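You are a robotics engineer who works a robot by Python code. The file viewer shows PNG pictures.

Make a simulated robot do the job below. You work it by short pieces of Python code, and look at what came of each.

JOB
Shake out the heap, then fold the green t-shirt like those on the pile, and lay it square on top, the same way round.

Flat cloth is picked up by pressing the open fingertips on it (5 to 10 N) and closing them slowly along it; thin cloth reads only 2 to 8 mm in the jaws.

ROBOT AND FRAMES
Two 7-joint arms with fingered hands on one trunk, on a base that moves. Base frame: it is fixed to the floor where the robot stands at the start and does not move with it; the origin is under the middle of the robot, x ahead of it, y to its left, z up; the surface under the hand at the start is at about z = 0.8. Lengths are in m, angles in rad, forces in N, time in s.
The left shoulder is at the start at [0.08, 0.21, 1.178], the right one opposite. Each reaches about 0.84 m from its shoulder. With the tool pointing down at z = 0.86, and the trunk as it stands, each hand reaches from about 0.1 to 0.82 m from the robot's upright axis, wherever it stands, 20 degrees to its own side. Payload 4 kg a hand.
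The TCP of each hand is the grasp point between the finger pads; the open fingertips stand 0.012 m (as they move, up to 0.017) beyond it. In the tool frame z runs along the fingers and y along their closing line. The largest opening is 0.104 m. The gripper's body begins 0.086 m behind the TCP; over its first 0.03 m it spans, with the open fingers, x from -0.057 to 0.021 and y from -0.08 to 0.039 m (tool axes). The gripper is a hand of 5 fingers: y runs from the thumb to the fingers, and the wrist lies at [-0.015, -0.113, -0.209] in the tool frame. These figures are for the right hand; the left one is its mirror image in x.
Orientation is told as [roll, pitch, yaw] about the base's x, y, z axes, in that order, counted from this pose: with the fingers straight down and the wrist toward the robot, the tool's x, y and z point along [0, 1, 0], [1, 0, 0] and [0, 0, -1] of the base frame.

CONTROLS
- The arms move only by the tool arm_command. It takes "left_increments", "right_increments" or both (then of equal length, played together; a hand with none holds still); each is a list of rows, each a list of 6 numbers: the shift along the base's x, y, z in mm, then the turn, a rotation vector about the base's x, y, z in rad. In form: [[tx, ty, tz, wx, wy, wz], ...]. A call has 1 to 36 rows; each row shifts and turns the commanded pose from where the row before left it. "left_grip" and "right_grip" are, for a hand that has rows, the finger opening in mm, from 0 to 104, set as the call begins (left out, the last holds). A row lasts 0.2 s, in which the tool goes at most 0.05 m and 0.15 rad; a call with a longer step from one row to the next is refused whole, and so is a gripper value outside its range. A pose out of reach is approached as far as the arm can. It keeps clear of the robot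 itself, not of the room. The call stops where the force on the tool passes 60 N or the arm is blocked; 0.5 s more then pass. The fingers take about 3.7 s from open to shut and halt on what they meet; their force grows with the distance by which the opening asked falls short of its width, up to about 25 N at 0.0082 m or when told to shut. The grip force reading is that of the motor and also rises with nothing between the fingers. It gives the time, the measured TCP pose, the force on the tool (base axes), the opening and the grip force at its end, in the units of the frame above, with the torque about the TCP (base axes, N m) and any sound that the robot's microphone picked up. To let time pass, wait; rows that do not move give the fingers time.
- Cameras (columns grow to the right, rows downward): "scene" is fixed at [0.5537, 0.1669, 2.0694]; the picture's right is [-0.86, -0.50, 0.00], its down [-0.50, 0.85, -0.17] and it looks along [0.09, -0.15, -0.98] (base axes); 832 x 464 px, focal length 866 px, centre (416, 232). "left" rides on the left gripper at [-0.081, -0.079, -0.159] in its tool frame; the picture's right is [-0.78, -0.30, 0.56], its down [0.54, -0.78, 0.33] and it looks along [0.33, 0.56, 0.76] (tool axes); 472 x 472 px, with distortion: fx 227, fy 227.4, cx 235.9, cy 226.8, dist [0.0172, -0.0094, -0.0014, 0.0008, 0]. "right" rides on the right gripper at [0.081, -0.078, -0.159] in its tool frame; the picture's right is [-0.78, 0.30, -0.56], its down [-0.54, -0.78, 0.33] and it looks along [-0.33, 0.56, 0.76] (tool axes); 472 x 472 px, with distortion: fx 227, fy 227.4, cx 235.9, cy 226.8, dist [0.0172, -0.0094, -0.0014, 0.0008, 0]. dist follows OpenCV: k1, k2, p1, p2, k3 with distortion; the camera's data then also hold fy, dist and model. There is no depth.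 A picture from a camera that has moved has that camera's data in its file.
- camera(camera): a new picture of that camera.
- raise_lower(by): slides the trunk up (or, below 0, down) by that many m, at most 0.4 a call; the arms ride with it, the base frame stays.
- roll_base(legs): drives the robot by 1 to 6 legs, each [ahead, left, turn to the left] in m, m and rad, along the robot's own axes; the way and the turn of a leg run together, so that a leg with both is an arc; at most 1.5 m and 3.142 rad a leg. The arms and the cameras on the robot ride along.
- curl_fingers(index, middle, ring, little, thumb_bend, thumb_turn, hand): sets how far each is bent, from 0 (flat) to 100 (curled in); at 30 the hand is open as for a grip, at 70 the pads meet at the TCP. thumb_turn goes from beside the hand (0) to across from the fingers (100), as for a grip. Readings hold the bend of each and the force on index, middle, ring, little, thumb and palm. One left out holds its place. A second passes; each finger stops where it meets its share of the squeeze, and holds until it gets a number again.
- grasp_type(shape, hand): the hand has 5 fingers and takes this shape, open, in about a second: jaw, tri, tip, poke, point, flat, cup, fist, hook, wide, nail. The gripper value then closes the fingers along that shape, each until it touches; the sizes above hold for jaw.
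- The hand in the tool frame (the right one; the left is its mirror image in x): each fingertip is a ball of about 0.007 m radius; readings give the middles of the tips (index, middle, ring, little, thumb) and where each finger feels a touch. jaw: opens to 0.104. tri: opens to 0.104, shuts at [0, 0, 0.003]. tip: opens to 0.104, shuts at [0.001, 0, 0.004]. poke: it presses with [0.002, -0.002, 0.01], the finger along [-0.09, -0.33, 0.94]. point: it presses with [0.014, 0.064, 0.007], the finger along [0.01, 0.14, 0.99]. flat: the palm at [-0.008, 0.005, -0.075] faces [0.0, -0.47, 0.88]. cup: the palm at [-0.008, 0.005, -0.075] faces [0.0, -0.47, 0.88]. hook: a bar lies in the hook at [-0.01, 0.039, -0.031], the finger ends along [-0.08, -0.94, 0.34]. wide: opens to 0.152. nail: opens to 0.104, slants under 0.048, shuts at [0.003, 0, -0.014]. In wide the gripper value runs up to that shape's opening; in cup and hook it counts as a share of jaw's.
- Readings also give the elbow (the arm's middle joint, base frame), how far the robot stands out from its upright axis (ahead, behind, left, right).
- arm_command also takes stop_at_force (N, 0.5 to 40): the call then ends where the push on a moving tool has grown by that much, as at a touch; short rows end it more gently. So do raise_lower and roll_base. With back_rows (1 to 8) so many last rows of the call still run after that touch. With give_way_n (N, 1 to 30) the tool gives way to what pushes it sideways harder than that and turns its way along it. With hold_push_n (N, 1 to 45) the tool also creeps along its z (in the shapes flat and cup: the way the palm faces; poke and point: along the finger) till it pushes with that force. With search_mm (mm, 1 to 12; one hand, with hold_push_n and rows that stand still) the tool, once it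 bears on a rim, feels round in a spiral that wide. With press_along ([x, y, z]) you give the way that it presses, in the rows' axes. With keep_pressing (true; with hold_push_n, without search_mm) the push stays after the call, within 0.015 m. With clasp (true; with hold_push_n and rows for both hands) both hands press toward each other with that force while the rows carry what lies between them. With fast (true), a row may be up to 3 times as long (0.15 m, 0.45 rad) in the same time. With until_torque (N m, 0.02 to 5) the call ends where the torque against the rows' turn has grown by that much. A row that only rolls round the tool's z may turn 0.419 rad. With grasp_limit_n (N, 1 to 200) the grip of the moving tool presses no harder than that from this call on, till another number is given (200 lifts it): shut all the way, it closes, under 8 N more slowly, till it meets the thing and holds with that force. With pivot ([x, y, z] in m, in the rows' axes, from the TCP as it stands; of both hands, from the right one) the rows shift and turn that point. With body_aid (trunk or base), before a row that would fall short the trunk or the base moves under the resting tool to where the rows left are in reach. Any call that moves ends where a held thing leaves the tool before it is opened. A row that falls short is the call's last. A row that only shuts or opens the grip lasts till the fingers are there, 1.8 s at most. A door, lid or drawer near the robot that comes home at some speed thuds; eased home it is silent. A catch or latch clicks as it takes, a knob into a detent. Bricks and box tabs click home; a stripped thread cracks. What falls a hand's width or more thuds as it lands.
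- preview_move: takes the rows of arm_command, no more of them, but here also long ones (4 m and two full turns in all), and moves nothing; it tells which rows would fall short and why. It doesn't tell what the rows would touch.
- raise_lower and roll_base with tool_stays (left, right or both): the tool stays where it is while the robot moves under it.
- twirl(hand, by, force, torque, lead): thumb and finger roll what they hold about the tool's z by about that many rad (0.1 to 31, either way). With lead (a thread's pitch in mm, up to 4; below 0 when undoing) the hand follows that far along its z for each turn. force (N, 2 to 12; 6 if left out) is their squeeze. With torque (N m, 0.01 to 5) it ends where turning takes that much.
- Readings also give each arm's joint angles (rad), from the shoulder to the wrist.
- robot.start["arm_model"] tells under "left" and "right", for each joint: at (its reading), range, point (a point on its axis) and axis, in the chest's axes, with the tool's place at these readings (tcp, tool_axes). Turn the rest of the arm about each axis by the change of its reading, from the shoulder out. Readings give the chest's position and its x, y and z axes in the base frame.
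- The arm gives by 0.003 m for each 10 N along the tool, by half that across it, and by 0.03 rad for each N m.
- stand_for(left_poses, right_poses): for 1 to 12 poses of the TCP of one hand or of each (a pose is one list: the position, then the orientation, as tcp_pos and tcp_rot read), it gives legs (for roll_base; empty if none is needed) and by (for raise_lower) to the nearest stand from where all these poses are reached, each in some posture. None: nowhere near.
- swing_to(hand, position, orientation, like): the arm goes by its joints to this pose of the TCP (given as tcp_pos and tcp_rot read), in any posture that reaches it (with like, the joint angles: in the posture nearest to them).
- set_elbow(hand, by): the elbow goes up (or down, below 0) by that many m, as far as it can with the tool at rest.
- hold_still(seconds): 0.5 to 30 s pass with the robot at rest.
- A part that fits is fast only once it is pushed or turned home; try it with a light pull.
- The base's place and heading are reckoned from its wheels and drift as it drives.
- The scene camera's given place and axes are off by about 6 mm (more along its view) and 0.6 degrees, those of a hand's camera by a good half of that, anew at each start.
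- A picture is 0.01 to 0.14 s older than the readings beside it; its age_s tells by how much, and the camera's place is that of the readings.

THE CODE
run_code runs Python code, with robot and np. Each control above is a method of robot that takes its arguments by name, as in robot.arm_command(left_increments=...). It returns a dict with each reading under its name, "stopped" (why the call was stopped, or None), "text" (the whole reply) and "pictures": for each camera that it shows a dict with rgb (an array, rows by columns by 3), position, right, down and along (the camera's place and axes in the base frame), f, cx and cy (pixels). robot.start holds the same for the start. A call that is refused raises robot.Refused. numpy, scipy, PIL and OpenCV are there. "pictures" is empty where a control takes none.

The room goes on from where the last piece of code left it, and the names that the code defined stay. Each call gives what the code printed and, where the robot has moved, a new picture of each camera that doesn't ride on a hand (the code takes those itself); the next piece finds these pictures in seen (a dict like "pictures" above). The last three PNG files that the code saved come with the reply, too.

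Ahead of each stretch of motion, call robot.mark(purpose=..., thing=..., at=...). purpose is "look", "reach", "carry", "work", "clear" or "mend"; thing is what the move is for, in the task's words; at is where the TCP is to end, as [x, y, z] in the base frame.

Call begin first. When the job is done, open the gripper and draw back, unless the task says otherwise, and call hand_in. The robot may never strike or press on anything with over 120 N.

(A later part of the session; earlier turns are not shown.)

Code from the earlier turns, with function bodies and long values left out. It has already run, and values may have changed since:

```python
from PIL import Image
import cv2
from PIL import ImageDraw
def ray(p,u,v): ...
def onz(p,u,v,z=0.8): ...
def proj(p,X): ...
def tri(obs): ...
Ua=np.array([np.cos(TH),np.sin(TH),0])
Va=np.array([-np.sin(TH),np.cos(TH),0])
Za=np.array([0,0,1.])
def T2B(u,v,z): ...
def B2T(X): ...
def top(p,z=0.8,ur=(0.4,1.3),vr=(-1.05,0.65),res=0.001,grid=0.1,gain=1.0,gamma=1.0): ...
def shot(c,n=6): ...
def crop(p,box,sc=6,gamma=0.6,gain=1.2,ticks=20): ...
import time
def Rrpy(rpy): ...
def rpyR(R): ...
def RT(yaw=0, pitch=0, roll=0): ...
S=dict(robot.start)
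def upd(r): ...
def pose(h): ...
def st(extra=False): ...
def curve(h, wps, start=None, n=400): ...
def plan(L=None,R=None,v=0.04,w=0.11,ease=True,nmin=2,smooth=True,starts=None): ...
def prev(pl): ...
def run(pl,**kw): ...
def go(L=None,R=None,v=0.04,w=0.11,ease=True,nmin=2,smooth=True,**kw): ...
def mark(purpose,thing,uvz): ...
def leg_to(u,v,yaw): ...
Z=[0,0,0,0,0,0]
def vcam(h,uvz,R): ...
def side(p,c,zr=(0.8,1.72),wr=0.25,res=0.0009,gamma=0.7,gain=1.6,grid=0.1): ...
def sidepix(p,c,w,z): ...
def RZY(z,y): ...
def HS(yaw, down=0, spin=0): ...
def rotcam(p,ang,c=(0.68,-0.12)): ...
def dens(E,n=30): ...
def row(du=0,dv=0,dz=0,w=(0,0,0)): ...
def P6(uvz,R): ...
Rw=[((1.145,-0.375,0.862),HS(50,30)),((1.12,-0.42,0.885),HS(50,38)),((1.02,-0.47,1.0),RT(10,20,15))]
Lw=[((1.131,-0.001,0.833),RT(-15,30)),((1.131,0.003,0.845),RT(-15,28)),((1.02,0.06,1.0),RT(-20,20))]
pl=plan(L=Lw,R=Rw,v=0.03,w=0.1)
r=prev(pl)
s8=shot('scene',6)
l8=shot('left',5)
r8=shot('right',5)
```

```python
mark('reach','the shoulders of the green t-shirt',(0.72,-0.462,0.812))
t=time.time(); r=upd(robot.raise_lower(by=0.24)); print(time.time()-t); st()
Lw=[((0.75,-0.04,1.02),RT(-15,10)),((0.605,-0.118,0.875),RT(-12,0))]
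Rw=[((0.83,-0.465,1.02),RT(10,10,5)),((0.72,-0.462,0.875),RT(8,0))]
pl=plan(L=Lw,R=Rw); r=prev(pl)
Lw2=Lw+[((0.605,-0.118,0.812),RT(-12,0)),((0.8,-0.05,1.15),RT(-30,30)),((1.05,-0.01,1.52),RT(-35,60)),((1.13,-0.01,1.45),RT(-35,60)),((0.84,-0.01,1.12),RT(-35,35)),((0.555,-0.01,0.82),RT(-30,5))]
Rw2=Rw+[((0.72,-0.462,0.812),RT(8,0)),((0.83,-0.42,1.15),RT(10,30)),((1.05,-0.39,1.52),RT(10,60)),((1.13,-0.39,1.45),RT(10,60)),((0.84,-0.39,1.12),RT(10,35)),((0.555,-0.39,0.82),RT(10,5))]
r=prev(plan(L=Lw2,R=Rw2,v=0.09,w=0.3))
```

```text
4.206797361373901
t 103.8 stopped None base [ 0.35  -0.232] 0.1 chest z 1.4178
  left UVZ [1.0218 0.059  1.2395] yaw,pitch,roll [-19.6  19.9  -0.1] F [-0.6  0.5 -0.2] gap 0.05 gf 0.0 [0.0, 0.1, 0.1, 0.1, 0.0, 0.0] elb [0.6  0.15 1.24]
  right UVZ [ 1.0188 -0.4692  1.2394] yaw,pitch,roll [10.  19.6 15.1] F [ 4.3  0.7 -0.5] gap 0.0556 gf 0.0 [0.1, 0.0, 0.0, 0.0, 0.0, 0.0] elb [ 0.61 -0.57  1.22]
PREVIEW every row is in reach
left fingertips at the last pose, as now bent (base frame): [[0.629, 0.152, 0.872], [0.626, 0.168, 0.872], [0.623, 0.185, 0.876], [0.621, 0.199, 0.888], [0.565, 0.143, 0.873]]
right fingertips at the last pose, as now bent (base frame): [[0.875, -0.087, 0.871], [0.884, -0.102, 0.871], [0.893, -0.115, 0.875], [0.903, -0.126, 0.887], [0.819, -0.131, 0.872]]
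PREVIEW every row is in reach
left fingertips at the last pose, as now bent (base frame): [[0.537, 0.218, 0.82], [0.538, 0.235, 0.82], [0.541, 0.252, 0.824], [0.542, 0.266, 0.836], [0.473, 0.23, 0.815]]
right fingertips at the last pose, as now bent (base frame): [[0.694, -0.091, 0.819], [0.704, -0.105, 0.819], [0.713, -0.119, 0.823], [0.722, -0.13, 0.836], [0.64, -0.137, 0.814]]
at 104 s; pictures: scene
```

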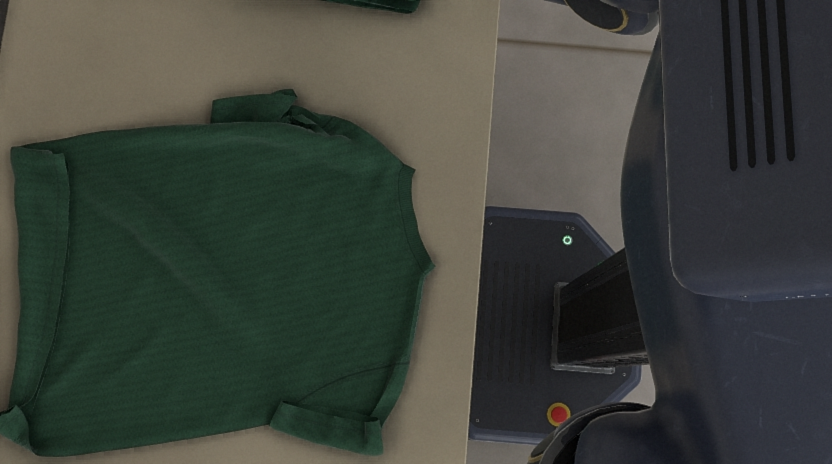

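```python
run(pl,left_grip=44,right_grip=44); st(True)
l9,r9=shot('left',5),shot('right',5)
def cmp(p,q,ur,vr,z=0.805,res=0.0003,pts=()):
    out=[]
    for x in(p,q):
        im=top(x,z=z,ur=ur,vr=vr,res=res,gamma=0.7,gain=1.7,grid=0.02); d=ImageDraw.Draw(im)
        for u,v in pts:
            X,Y=(vr[1]-v)/res,(ur[1]-u)/res; rr=0.007/res; d.ellipse([X-rr,Y-rr,X+rr,Y+rr],outline='red')
        out.append(np.array(im))
    return Image.fromarray(np.hstack(out))
def tips(h,uvz=None,R=None):
    p,Rr=pose(h)
    if uvz is not None: p=T2B(*uvz)
    if R is not None: Rr=R
    return B2T(p+np.array(S[h+'_fingertips'])@Rr.T)
cmp(l9,s8,(0.53,0.72),(-0.28,-0.0),res=0.00035,pts=tips('left')[:,:2]).save('a.png')
cmp(r9,s8,(0.63,0.93),(-0.54,-0.36),pts=tips('right')[:,:2]).save('b.png')
```

```text
rows 17 wall 7.5 | 
t 109.0 stopped None base [ 0.35  -0.232] 0.1 chest z 1.4175
  left UVZ [ 0.6042 -0.1182  0.8768] yaw,pitch,roll [-12.2  -0.    0.1] F [-1.1  0.2 -0.7] gap 0.0445 gf 0.1 [0.0, 0.0, 0.0, 0.0, 0.0, 0.1] elb [ 0.22 -0.11  1.21]
    q [0.431, -0.75, -0.311, 1.791, 0.152, -0.482, -0.593] tips [[-0.0056, 0.0291, 0.0045], [0.0112, 0.0292, 0.0041], [0.028, 0.03, 0.001], [0.0426, 0.032, -0.0121], [-0.0005, -0.0298, 0.0029]]
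  right UVZ [ 0.7205 -0.4627  0.8757] yaw,pitch,roll [8.4 0.5 0.1] F [3.  0.3 0.6] gap 0.041 gf 0.1 [0.1, 0.1, 0.0, 0.0, 0.0, 0.0] elb [ 0.35 -0.36  1.14]
    q [0.902, -0.335, -0.408, 1.625, 0.372, -0.829, -0.88] tips [[0.007, 0.0291, 0.0038], [-0.0103, 0.0293, 0.0039], [-0.0268, 0.0304, -0.0004], [-0.0431, 0.0325, -0.0114], [-0.0002, -0.0303, 0.0035]]
at 109 s; pictures: scene, a.png, b.png
```

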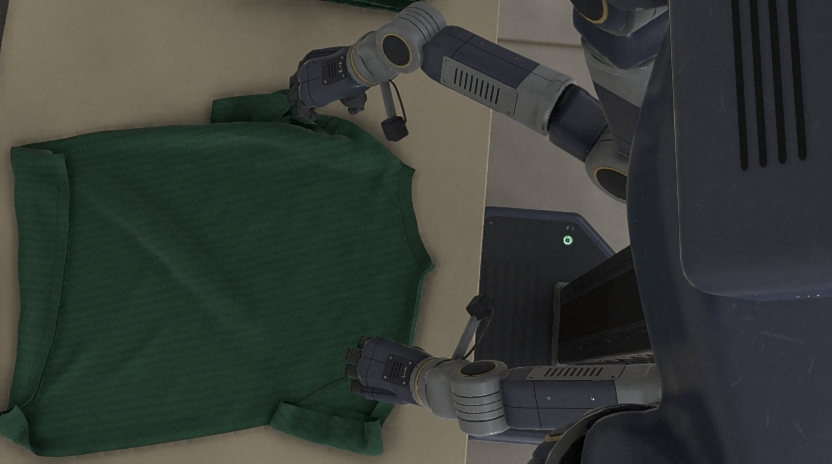

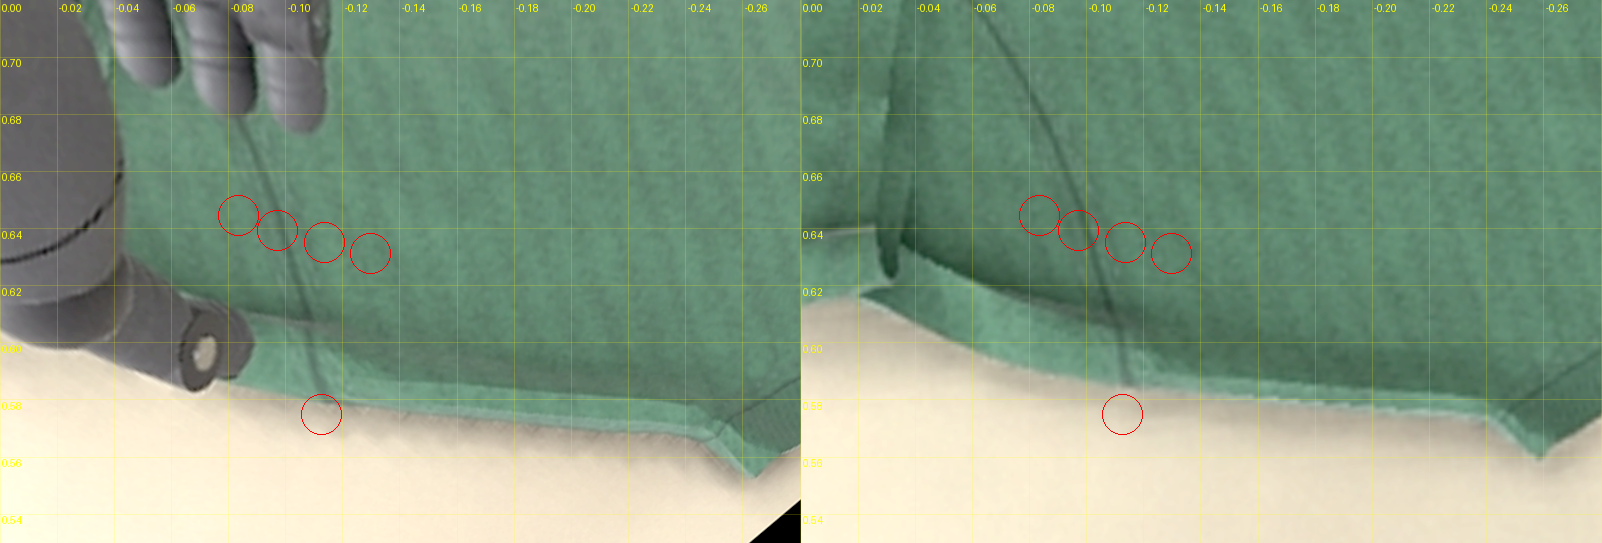

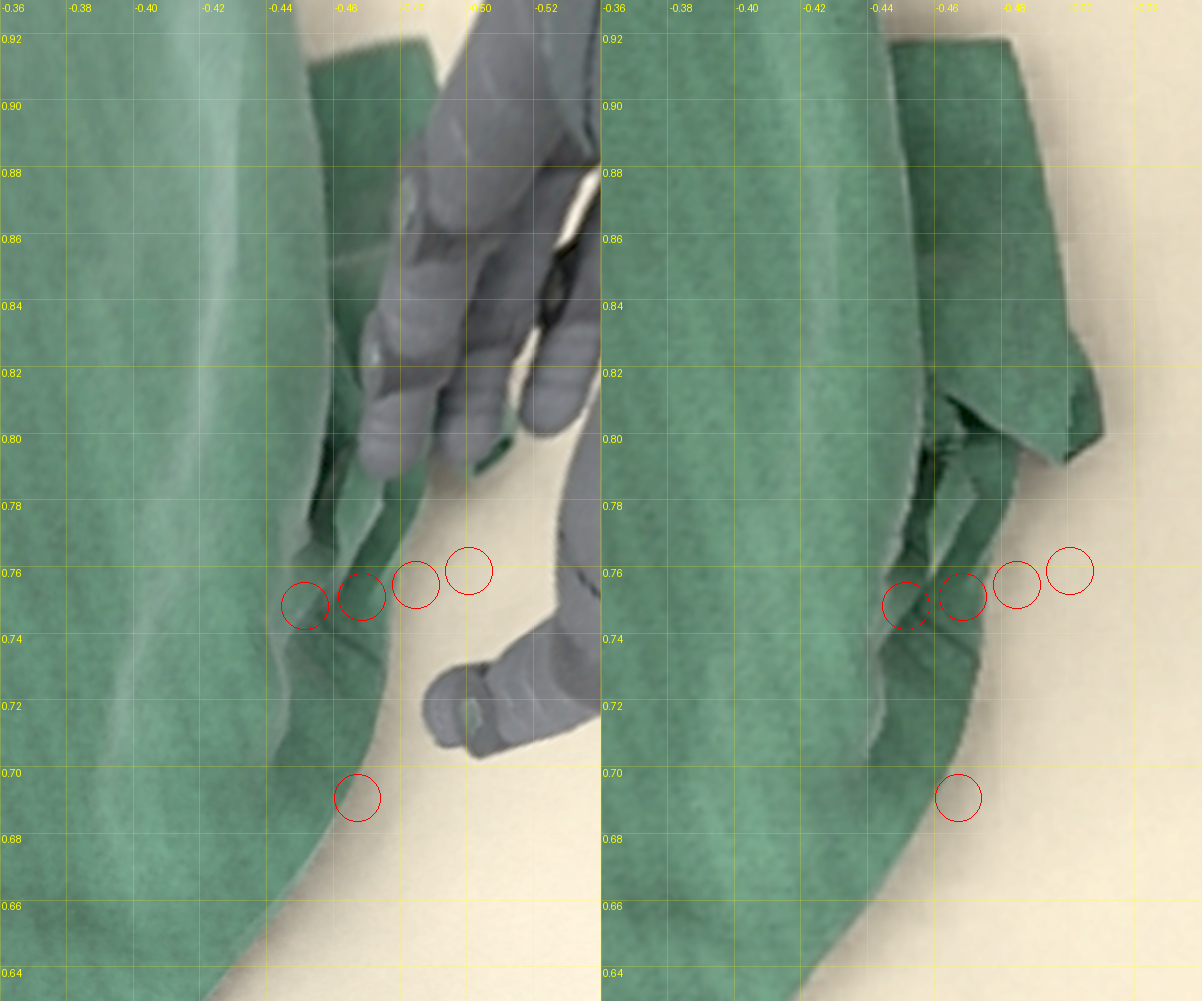

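```python
def press(hs,n=6,k=3):
    return run({h+'_increments':[Z]*k for h in hs},hold_push_n=n)
def pinch(hs,n=6,k=9):
    return run({h+'_increments':[Z]*k for h in hs},hold_push_n=n,**{h+'_grip':0 for h in hs})
go(L=[((0.599,-0.116,0.824),RT(-10))],R=[((0.716,-0.459,0.824),RT(-12))],v=0.02)
press(['left','right']); st(True)
pinch(['left','right']); st(True)
l,r_=shot('left',1),shot('right',1)
Image.fromarray(np.hstack([crop(l,(130,160,370,400),3,0.7,1.6,50),crop(r_,(110,160,350,400),3,0.7,1.6,50)])).save('c.png')
```

```text
rows 5 wall 11.7 | 
rows 3 wall 22.0 | 
t 111.6 stopped None base [ 0.35  -0.232] 0.1 chest z 1.4175
  left UVZ [ 0.5988 -0.1157  0.8201] yaw,pitch,roll [-10.   -0.1   0. ] F [-0.4  0.4 -1. ] gap 0.0445 gf 0.1 [0.1, 0.1, 0.1, 0.0, 0.0, 0.0] elb [ 0.24 -0.1   1.19]
    q [0.41, -0.668, -0.291, 1.564, 0.202, -0.323, -0.583] tips [[-0.0056, 0.0291, 0.0045], [0.0112, 0.0292, 0.0041], [0.028, 0.03, 0.001], [0.0426, 0.032, -0.0121], [-0.0005, -0.0298, 0.0029]]
  right UVZ [ 0.716  -0.4585  0.819 ] yaw,pitch,roll [-12.1  -0.3  -0. ] F [1.9 1.1 2.4] gap 0.041 gf 0.2 [0.0, 0.0, 0.1, 0.0, 0.0, 0.1] elb [ 0.36 -0.33  1.15]
    q [1.114, -0.408, -0.588, 1.429, 0.051, -0.489, -0.457] tips [[0.007, 0.0291, 0.0038], [-0.0103, 0.0293, 0.0039], [-0.0268, 0.0304, -0.0004], [-0.0431, 0.0325, -0.0114], [-0.0002, -0.0303, 0.0035]]
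rows 9 wall 105.3 | 
t 116.4 stopped None base [ 0.35  -0.232] 0.1 chest z 1.4175
  left UVZ [ 0.5994 -0.115   0.8125] yaw,pitch,roll [-10.    0.1   0. ] F [-1.2 -0.1  6.2] gap 0.0 gf 25.2 [0.0, 0.1, 0.0, 0.1, 0.1, 0.0] elb [ 0.24 -0.09  1.19]
    q [0.4, -0.649, -0.288, 1.527, 0.213, -0.298, -0.581] tips [[-0.007, 0.0022, 0.004], [0.0104, 0.002, 0.0036], [0.0284, -0.0012, 0.0012], [0.0437, 0.0028, -0.0124], [0.0011, 0.002, 0.0023]]
  right UVZ [ 0.7162 -0.4595  0.8122] yaw,pitch,roll [-12.1  -0.1   0. ] F [3.9 1.3 5.9] gap 0.0 gf 24.7 [0.0, 0.1, 0.0, 0.0, 0.0, 0.0] elb [ 0.36 -0.33  1.15]
    q [1.108, -0.393, -0.586, 1.396, 0.063, -0.464, -0.457] tips [[0.0075, -0.0015, 0.0027], [-0.0115, 0.0012, 0.0032], [-0.0268, 0.0, -0.0001], [-0.0414, 0.0016, -0.0115], [-0.0019, 0.0022, -0.0009]]
at 116 s; pictures: scene, c.png
```

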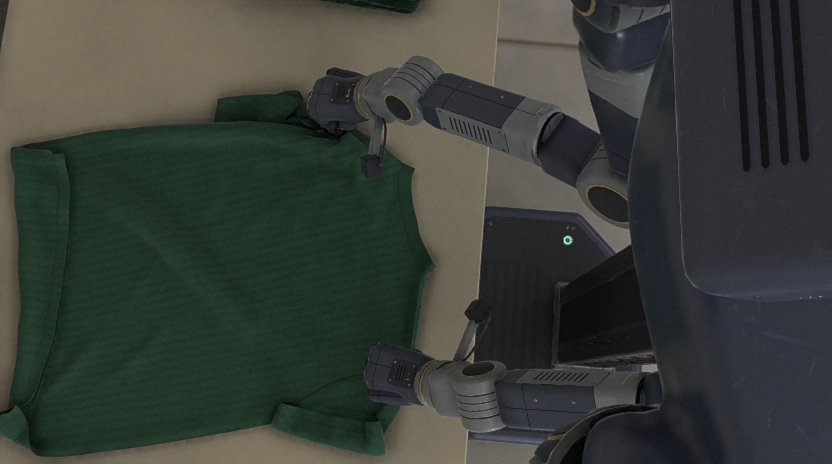

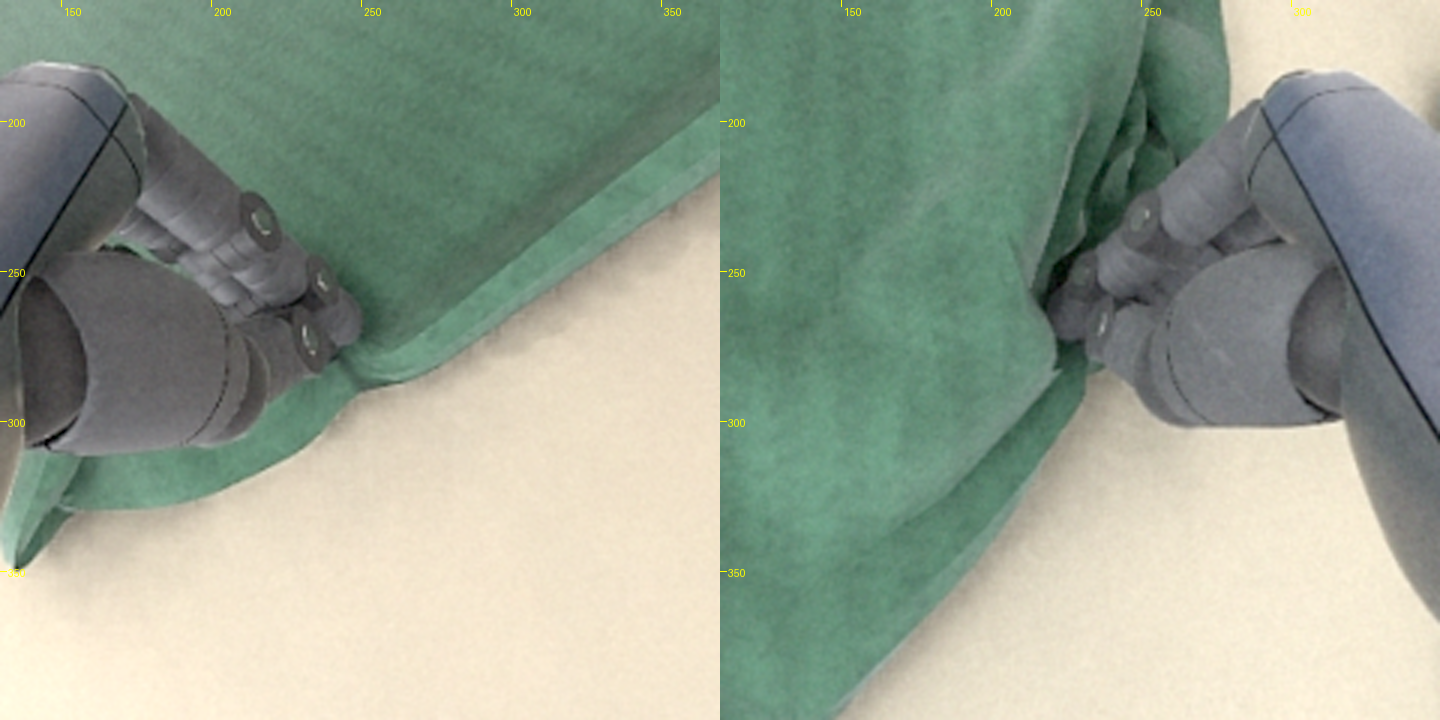

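```python
mark('mend','the shoulders of the green t-shirt',(0.716,-0.459,0.835))
go(L=[((0.599,-0.115,0.835),RT(-10))],R=[((0.716,-0.459,0.835),RT(-12))],v=0.012,ease=False); st(True)
l,r_=shot('left',2),shot('right',2)
Image.fromarray(np.hstack([crop(l,(130,160,370,400),3,0.7,1.6,50),crop(r_,(110,160,350,400),3,0.7,1.6,50)])).save('c.png')
```

```text
rows 2 wall 22.2 | 
t 117.4 stopped None base [ 0.35  -0.232] 0.1 chest z 1.4175
  left UVZ [ 0.5987 -0.1152  0.8338] yaw,pitch,roll [-10.   -0.1   0. ] F [-1.7  2.  -1.5] gap 0.0 gf 24.7 [0.1, 0.1, 0.1, 0.0, 0.0, 0.0] elb [ 0.23 -0.1   1.2 ]
    q [0.417, -0.696, -0.291, 1.621, 0.183, -0.356, -0.576] tips [[-0.007, 0.003, 0.0043], [0.0093, 0.0032, 0.0038], [0.0284, 0.0, 0.0011], [0.0437, 0.0028, -0.0124], [0.0033, 0.0003, 0.0019]]
  right UVZ [ 0.7153 -0.4587  0.8324] yaw,pitch,roll [-12.1  -0.4  -0. ] F [ 2.6 -1.3  0.3] gap 0.0 gf 19.5 [0.0, 0.0, 0.1, 0.0, 0.0, 0.0] elb [ 0.35 -0.32  1.15]
    q [1.103, -0.428, -0.579, 1.487, 0.037, -0.529, -0.45] tips [[0.0074, 0.0035, 0.004], [-0.0113, 0.0016, 0.0033], [-0.027, 0.0035, -0.0001], [-0.0421, 0.0042, -0.0117], [-0.0007, 0.0013, 0.0012]]
at 118 s; pictures: scene, c.png
```

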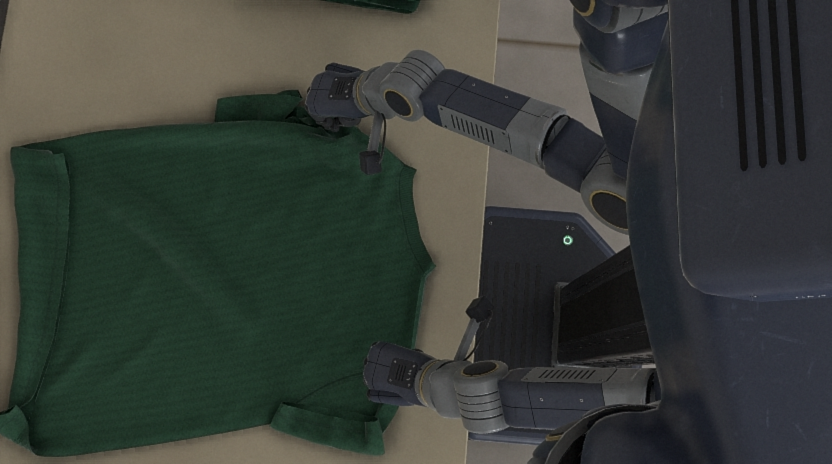

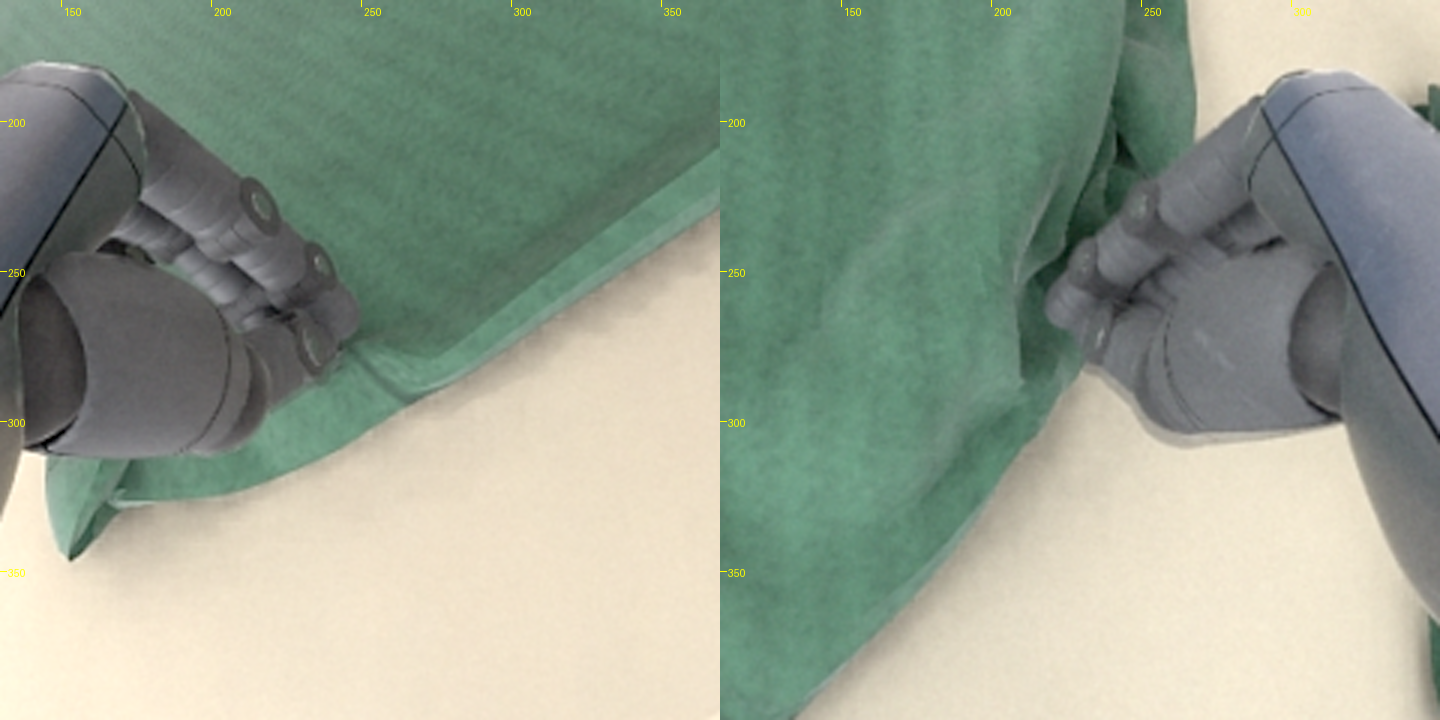

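```python
run({'left_increments':[Z],'right_increments':[Z]},left_grip=50,right_grip=50); st(True)
l9,r9=shot('left',4),shot('right',4); s9=shot('scene',3)
cmp(l9,s9,(0.53,0.72),(-0.28,-0.0),res=0.00035,pts=tips('left')[:,:2]).save('a.png')
cmp(r9,s9,(0.63,0.93),(-0.54,-0.36),pts=tips('right')[:,:2]).save('b.png')
```

```text
rows 1 wall 18.1 | 
t 119.6 stopped None base [ 0.35  -0.232] 0.1 chest z 1.4175
  left UVZ [ 0.5981 -0.1153  0.8333] yaw,pitch,roll [-10.   -0.1   0. ] F [-1.9  1.1 -1.3] gap 0.0502 gf 0.0 [0.1, 0.1, 0.0, 0.1, 0.0, 0.1] elb [ 0.23 -0.1   1.2 ]
    q [0.415, -0.696, -0.291, 1.62, 0.183, -0.354, -0.576] tips [[-0.0063, 0.0324, 0.0045], [0.0109, 0.0319, 0.0047], [0.0271, 0.0321, 0.0002], [0.0432, 0.0346, -0.0126], [-0.0005, -0.0339, 0.0028]]
  right UVZ [ 0.7153 -0.4588  0.8323] yaw,pitch,roll [-12.1  -0.3  -0. ] F [ 2.4 -1.3  0.3] gap 0.0504 gf 0.0 [0.0, 0.1, 0.1, 0.0, 0.1, 0.0] elb [ 0.35 -0.32  1.15]
    q [1.103, -0.428, -0.579, 1.487, 0.038, -0.527, -0.45] tips [[0.0061, 0.0314, 0.0042], [-0.0122, 0.0329, 0.0037], [-0.0281, 0.0332, 0.0005], [-0.0437, 0.0348, -0.0125], [0.0002, -0.0328, 0.0022]]
at 120 s; pictures: scene, a.png, b.png
```

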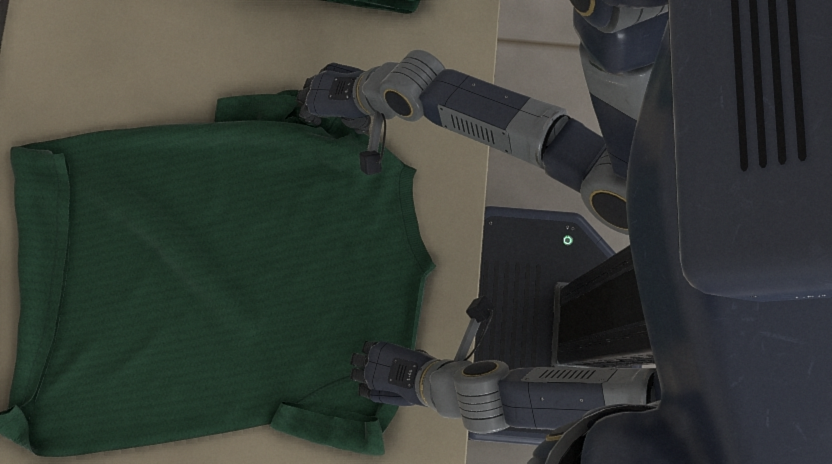

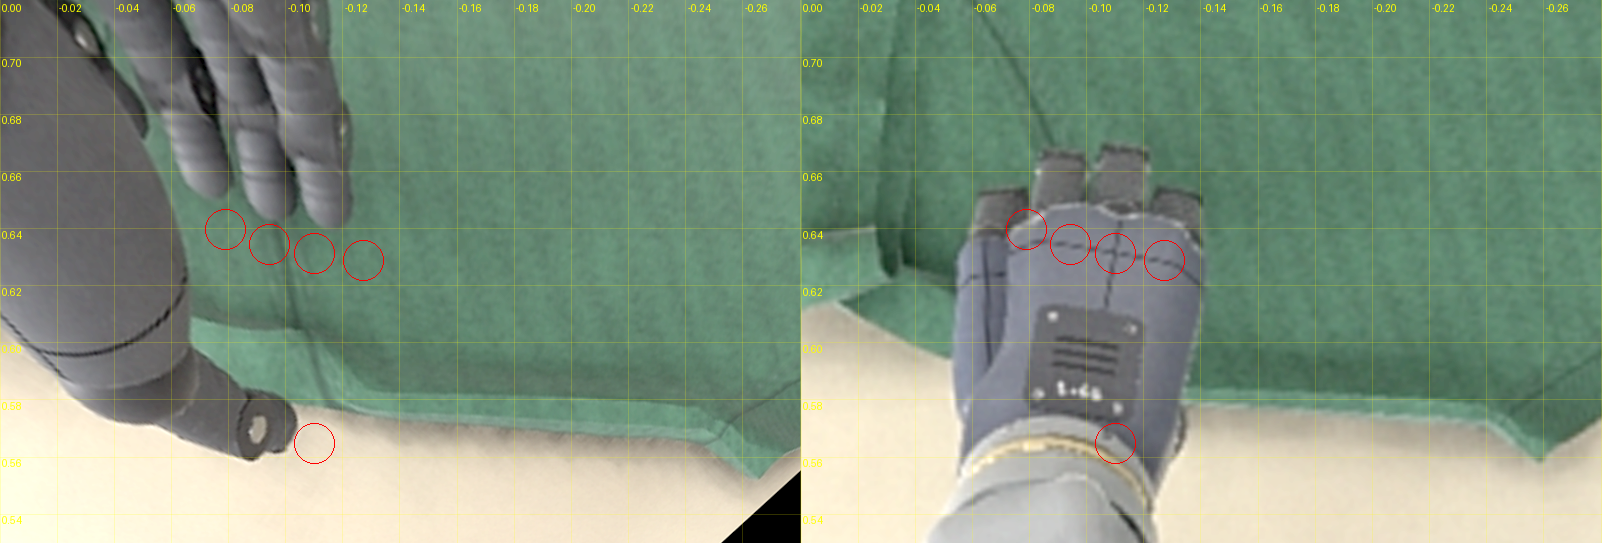

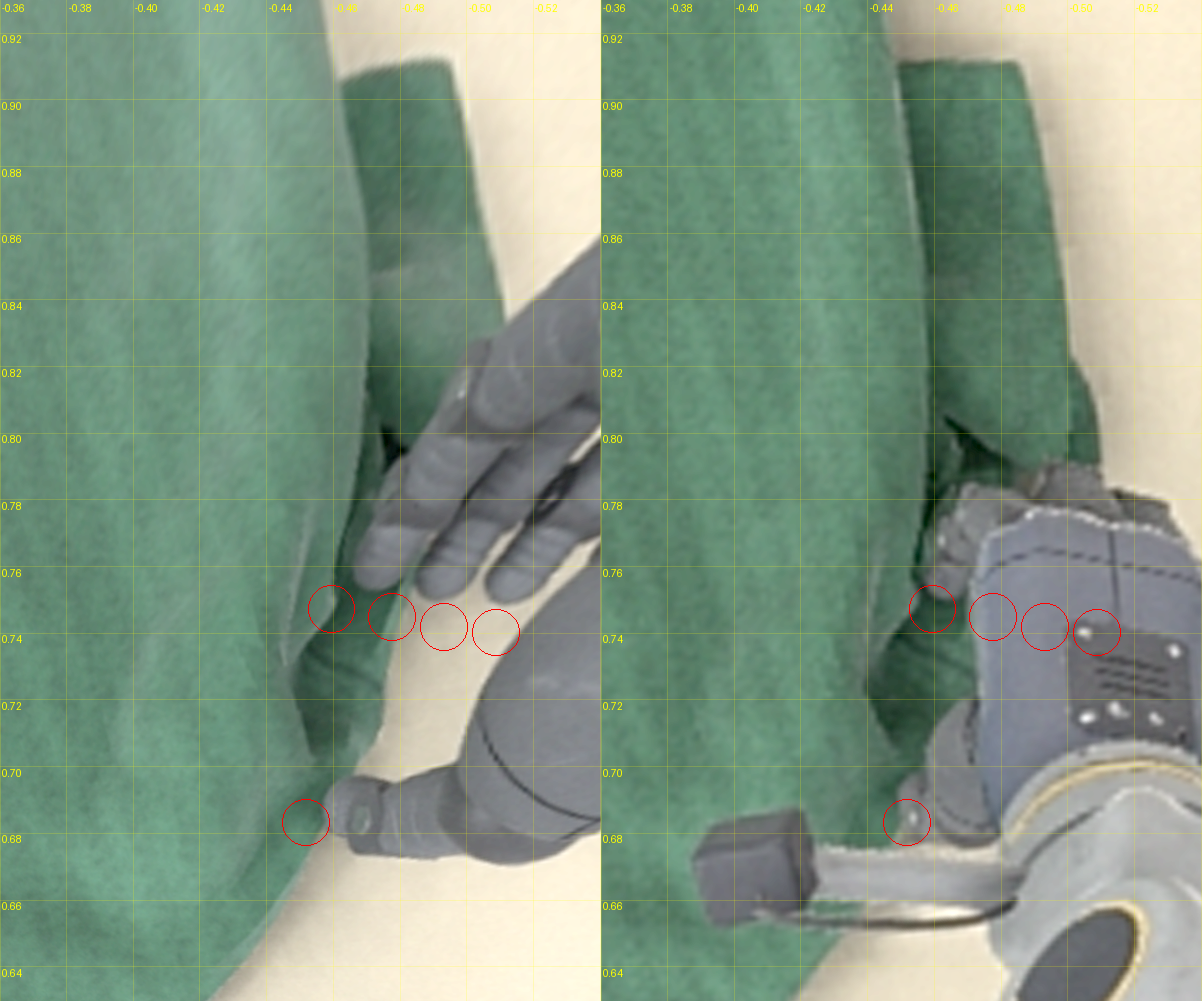

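```python
go(L=[((0.603,-0.115,0.8135),RT(-10))],R=[((0.712,-0.456,0.8135),RT(-12))],v=0.008,ease=False); st()
press(['left','right'],7,3); st()
zs=[S[h+'_tcp_pos'][2] for h in('left','right')]; fz=[S[h+'_contact_force'][2] for h in('left','right')]
if min(fz)>4:
    pinch(['left','right'],7,10); st(True)
l,r_=shot('left',1),shot('right',1)
Image.fromarray(np.hstack([crop(l,(130,160,370,400),3,0.7,1.6,50),crop(r_,(110,160,350,400),3,0.7,1.6,50)])).save('c.png')
```

```text
rows 3 wall 16.8 | 
t 120.7 stopped None base [ 0.35  -0.232] 0.1 chest z 1.4175
  left UVZ [ 0.6032 -0.1152  0.8139] yaw,pitch,roll [-10.   -0.1   0. ] F [-0.9  0.3  0.1] gap 0.05 gf 0.0 [0.0, 0.0, 0.0, 0.0, 0.0, 0.1] elb [ 0.24 -0.09  1.19]
  right UVZ [ 0.7125 -0.456   0.814 ] yaw,pitch,roll [-12.1   0.3  -0.4] F [ 2.2 -0.4  0.9] gap 0.0504 gf 0.2 [0.0, 0.0, 0.1, 0.1, 0.0, 0.0] elb [ 0.35 -0.33  1.15]
rows 3 wall 24.7 | 
t 121.8 stopped None base [ 0.35  -0.232] 0.1 chest z 1.4176
  left UVZ [ 0.6038 -0.1156  0.8123] yaw,pitch,roll [-9.9  0.6 -0.1] F [-1.8  1.3  6.4] gap 0.0502 gf 0.0 [0.0, 0.1, 0.1, 0.0, 1.4, 0.0] elb [ 0.24 -0.09  1.19]
  right UVZ [ 0.7129 -0.4564  0.8133] yaw,pitch,roll [-12.1   0.7  -0.4] F [1.5 0.6 7.1] gap 0.0491 gf 0.1 [0.0, 0.0, 0.0, 0.0, 0.0, 0.0] elb [ 0.35 -0.33  1.15]
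rows 10 wall 118.3 | 
t 126.1 stopped None base [ 0.35  -0.232] 0.1 chest z 1.4176
  left UVZ [ 0.6041 -0.1149  0.8136] yaw,pitch,roll [-9.9  0.4 -0.1] F [0.6 1.2 7.1] gap 0.0 gf 25.2 [0.0, 0.0, 0.0, 0.0, 0.1, 0.0] elb [ 0.24 -0.09  1.19]
    q [0.4, -0.639, -0.293, 1.527, 0.208, -0.305, -0.569] tips [[-0.0057, 0.0059, 0.005], [0.012, 0.0049, 0.0042], [0.0273, 0.0004, 0.0001], [0.0429, 0.0016, -0.0122], [0.0, -0.01, 0.0047]]
  right UVZ [ 0.7127 -0.4566  0.8137] yaw,pitch,roll [-12.1   0.6  -0.4] F [0.8 0.4 7.8] gap 0.0 gf 24.8 [0.0, 0.0, 0.0, 0.1, 0.0, 0.0] elb [ 0.35 -0.33  1.15]
    q [1.082, -0.412, -0.565, 1.408, 0.058, -0.44, -0.457] tips [[0.0052, 0.0055, 0.0044], [-0.0123, 0.0031, 0.0031], [-0.0279, -0.0007, 0.0009], [-0.0417, 0.0019, -0.0115], [-0.0003, -0.0094, 0.0044]]
at 126 s; pictures: scene, c.png
```

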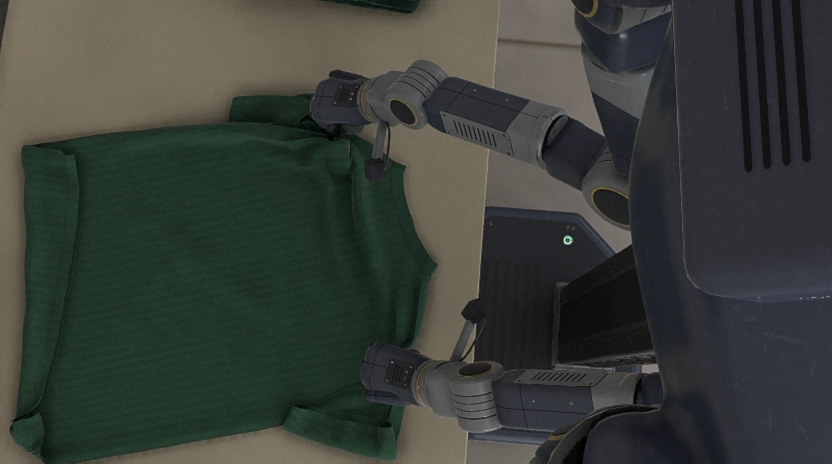

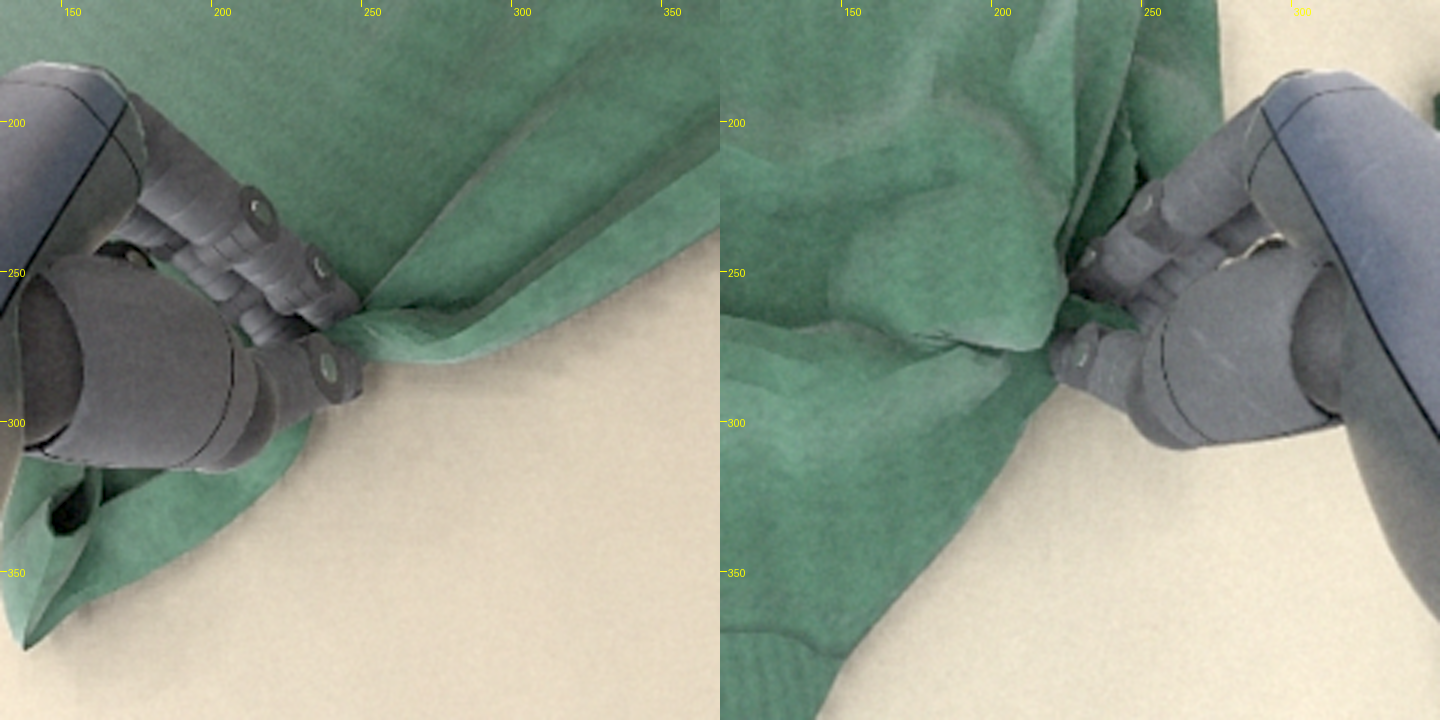

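```python
Lw=[((0.612,-0.113,0.86),RT(-10,3)),((0.74,-0.06,1.15),RT(-22,22)),((0.90,0.0,1.53),RT(-30,42))]
Rw=[((0.718,-0.455,0.86),RT(-12,3)),((0.79,-0.42,1.15),RT(-5,22)),((0.90,-0.365,1.53),RT(0,42))]
pl=plan(L=Lw,R=Rw); r=prev(pl)
if 'every row' in r['text']:
    mark('work','the green t-shirt (lift by the shoulders and shake out)',(0.90,-0.365,1.53))
    run(pl); st(True)
    l,r_=shot('left',1),shot('right',1)
    Image.fromarray(np.hstack([crop(l,(0,0,472,472),2,0.7,1.4,50),crop(r_,(0,0,472,472),2,0.7,1.4,50)])).save('c.png')
```

```text
PREVIEW every row is in reach
left fingertips at the last pose, as now bent (base frame): [[0.821, 0.376, 1.526], [0.821, 0.394, 1.527], [0.818, 0.41, 1.526], [0.811, 0.426, 1.536], [0.809, 0.383, 1.517]]
right fingertips at the last pose, as now bent (base frame): [[0.973, 0.061, 1.526], [0.978, 0.045, 1.526], [0.981, 0.028, 1.525], [0.981, 0.013, 1.536], [0.965, 0.052, 1.517]]
rows 22 wall 207.6 | 
t 134.4 stopped None base [ 0.35  -0.232] 0.1 chest z 1.4181
  left UVZ [ 8.9880e-01 -1.0000e-03  1.5261e+00] yaw,pitch,roll [-30.2  41.6  -0.1] F [-0.2 -0.1 -2.3] gap 0.0 gf 25.3 [0.1, 0.0, 0.1, 0.1, 0.0, 0.0] elb [0.69 0.06 1.31]
    q [0.319, 1.285, 0.176, 1.677, 0.833, -1.777, -0.257] tips [[-0.0076, 0.0067, 0.0051], [0.0118, 0.0061, 0.0039], [0.0269, 0.0, 0.001], [0.0429, 0.0016, -0.0122], [-0.001, -0.0084, 0.004]]
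  right UVZ [ 0.8992 -0.3639  1.5257] yaw,pitch,roll [ 0.3 41.8  0.1] F [ 4.8  1.7 -0.3] gap 0.0 gf 25.3 [0.1, 0.0, 0.0, 0.0, 0.1, 0.0] elb [ 0.66 -0.28  1.33]
    q [-0.595, 1.321, 0.349, 1.906, -0.536, -1.655, -0.328] tips [[0.0059, 0.0068, 0.0052], [-0.0117, 0.0016, 0.003], [-0.0279, -0.0007, 0.0009], [-0.0417, 0.0019, -0.0115], [0.0004, -0.007, 0.0043]]
at 135 s; pictures: scene, c.png
```

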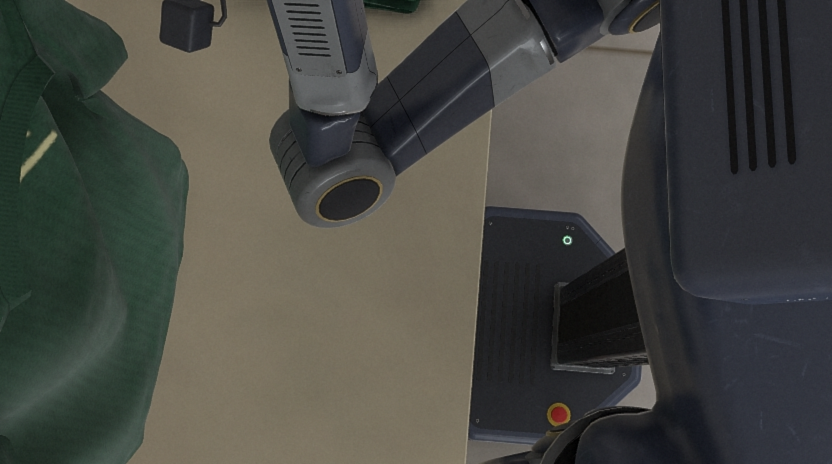

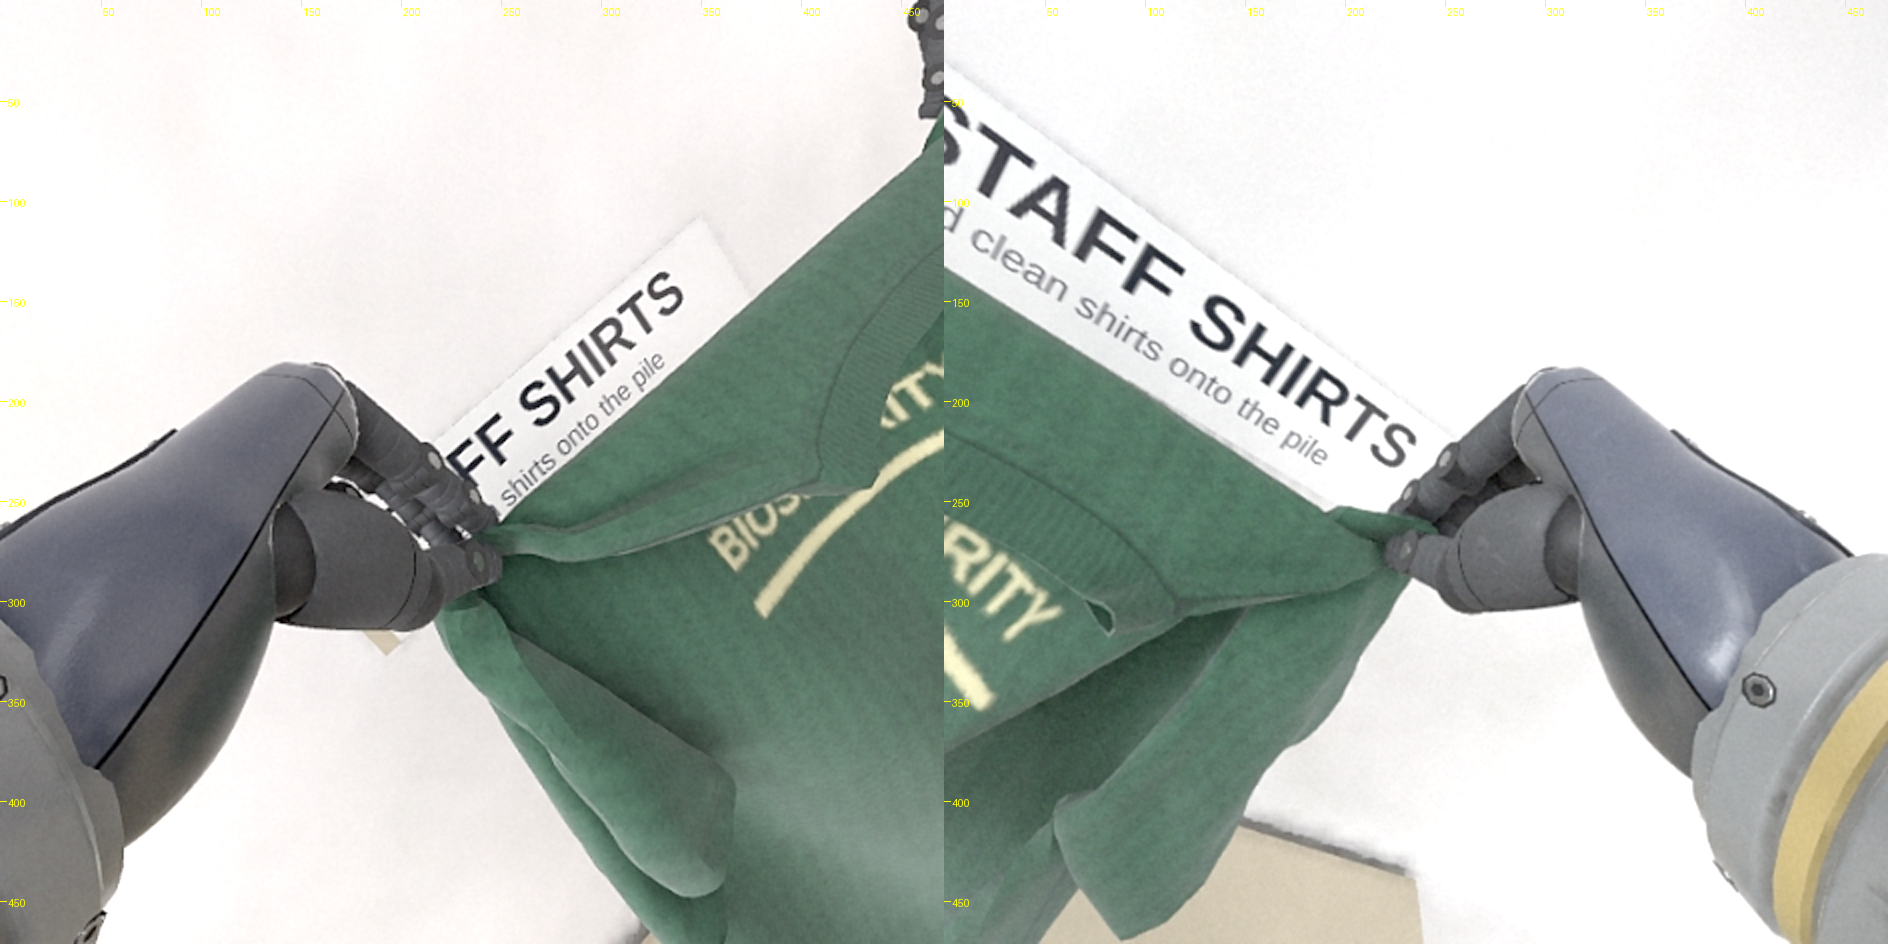

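```python
def front(p,u,zr=(0.8,1.6),vr=(-0.55,0.2),res=0.001,gamma=0.7,gain=1.7,grid=0.1):
    zs=np.arange(zr[1],zr[0],-res); vs=np.arange(vr[1],vr[0],-res)
    ZZ,VV=np.meshgrid(zs,vs,indexing='ij'); X=Ua*u+VV[...,None]*Va+ZZ[...,None]*Za
    uv=proj(p,X).astype(np.float32)
    im=cv2.remap(p.get('f32',p['rgb']).astype(np.float32),uv[...,0],uv[...,1],cv2.INTER_CUBIC)
    im=Image.fromarray((255*np.clip(gain*np.clip(im/255.,0,1)**gamma,0,1)).astype(np.uint8)); dr=ImageDraw.Draw(im,'RGBA')
    for z in np.arange(np.ceil(zr[0]/grid)*grid,zr[1],grid):
        y=(zr[1]-z)/res; dr.line([(0,y),(im.width,y)],fill=(255,0,0,40)); dr.text((2,y),f'{z:.2f}',fill=(255,0,0,255))
    for v in np.arange(np.ceil(vr[0]/grid)*grid,vr[1],grid):
        x=(vr[1]-v)/res; dr.line([(x,0),(x,im.height)],fill=(255,0,0,40)); dr.text((x+2,2),f'{v:.2f}',fill=(255,0,0,255))
    return im
sa=shot('scene',1); la=shot('left',1); ra=shot('right',1); sa=shot('scene',3)
crop(sa,(0,0,260,464),2,0.7,1.8,50).save('a.png')
Image.fromarray(np.hstack([front(la,0.89),front(ra,0.89)])).save('b.png')
top(sa,z=0.88,ur=(0.7,1.2),vr=(-0.6,0.1),res=0.0007,gamma=0.7,gain=1.7,grid=0.05).save('c.png')
```

```text
at 136 s; pictures: a.png, b.png, c.png
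```

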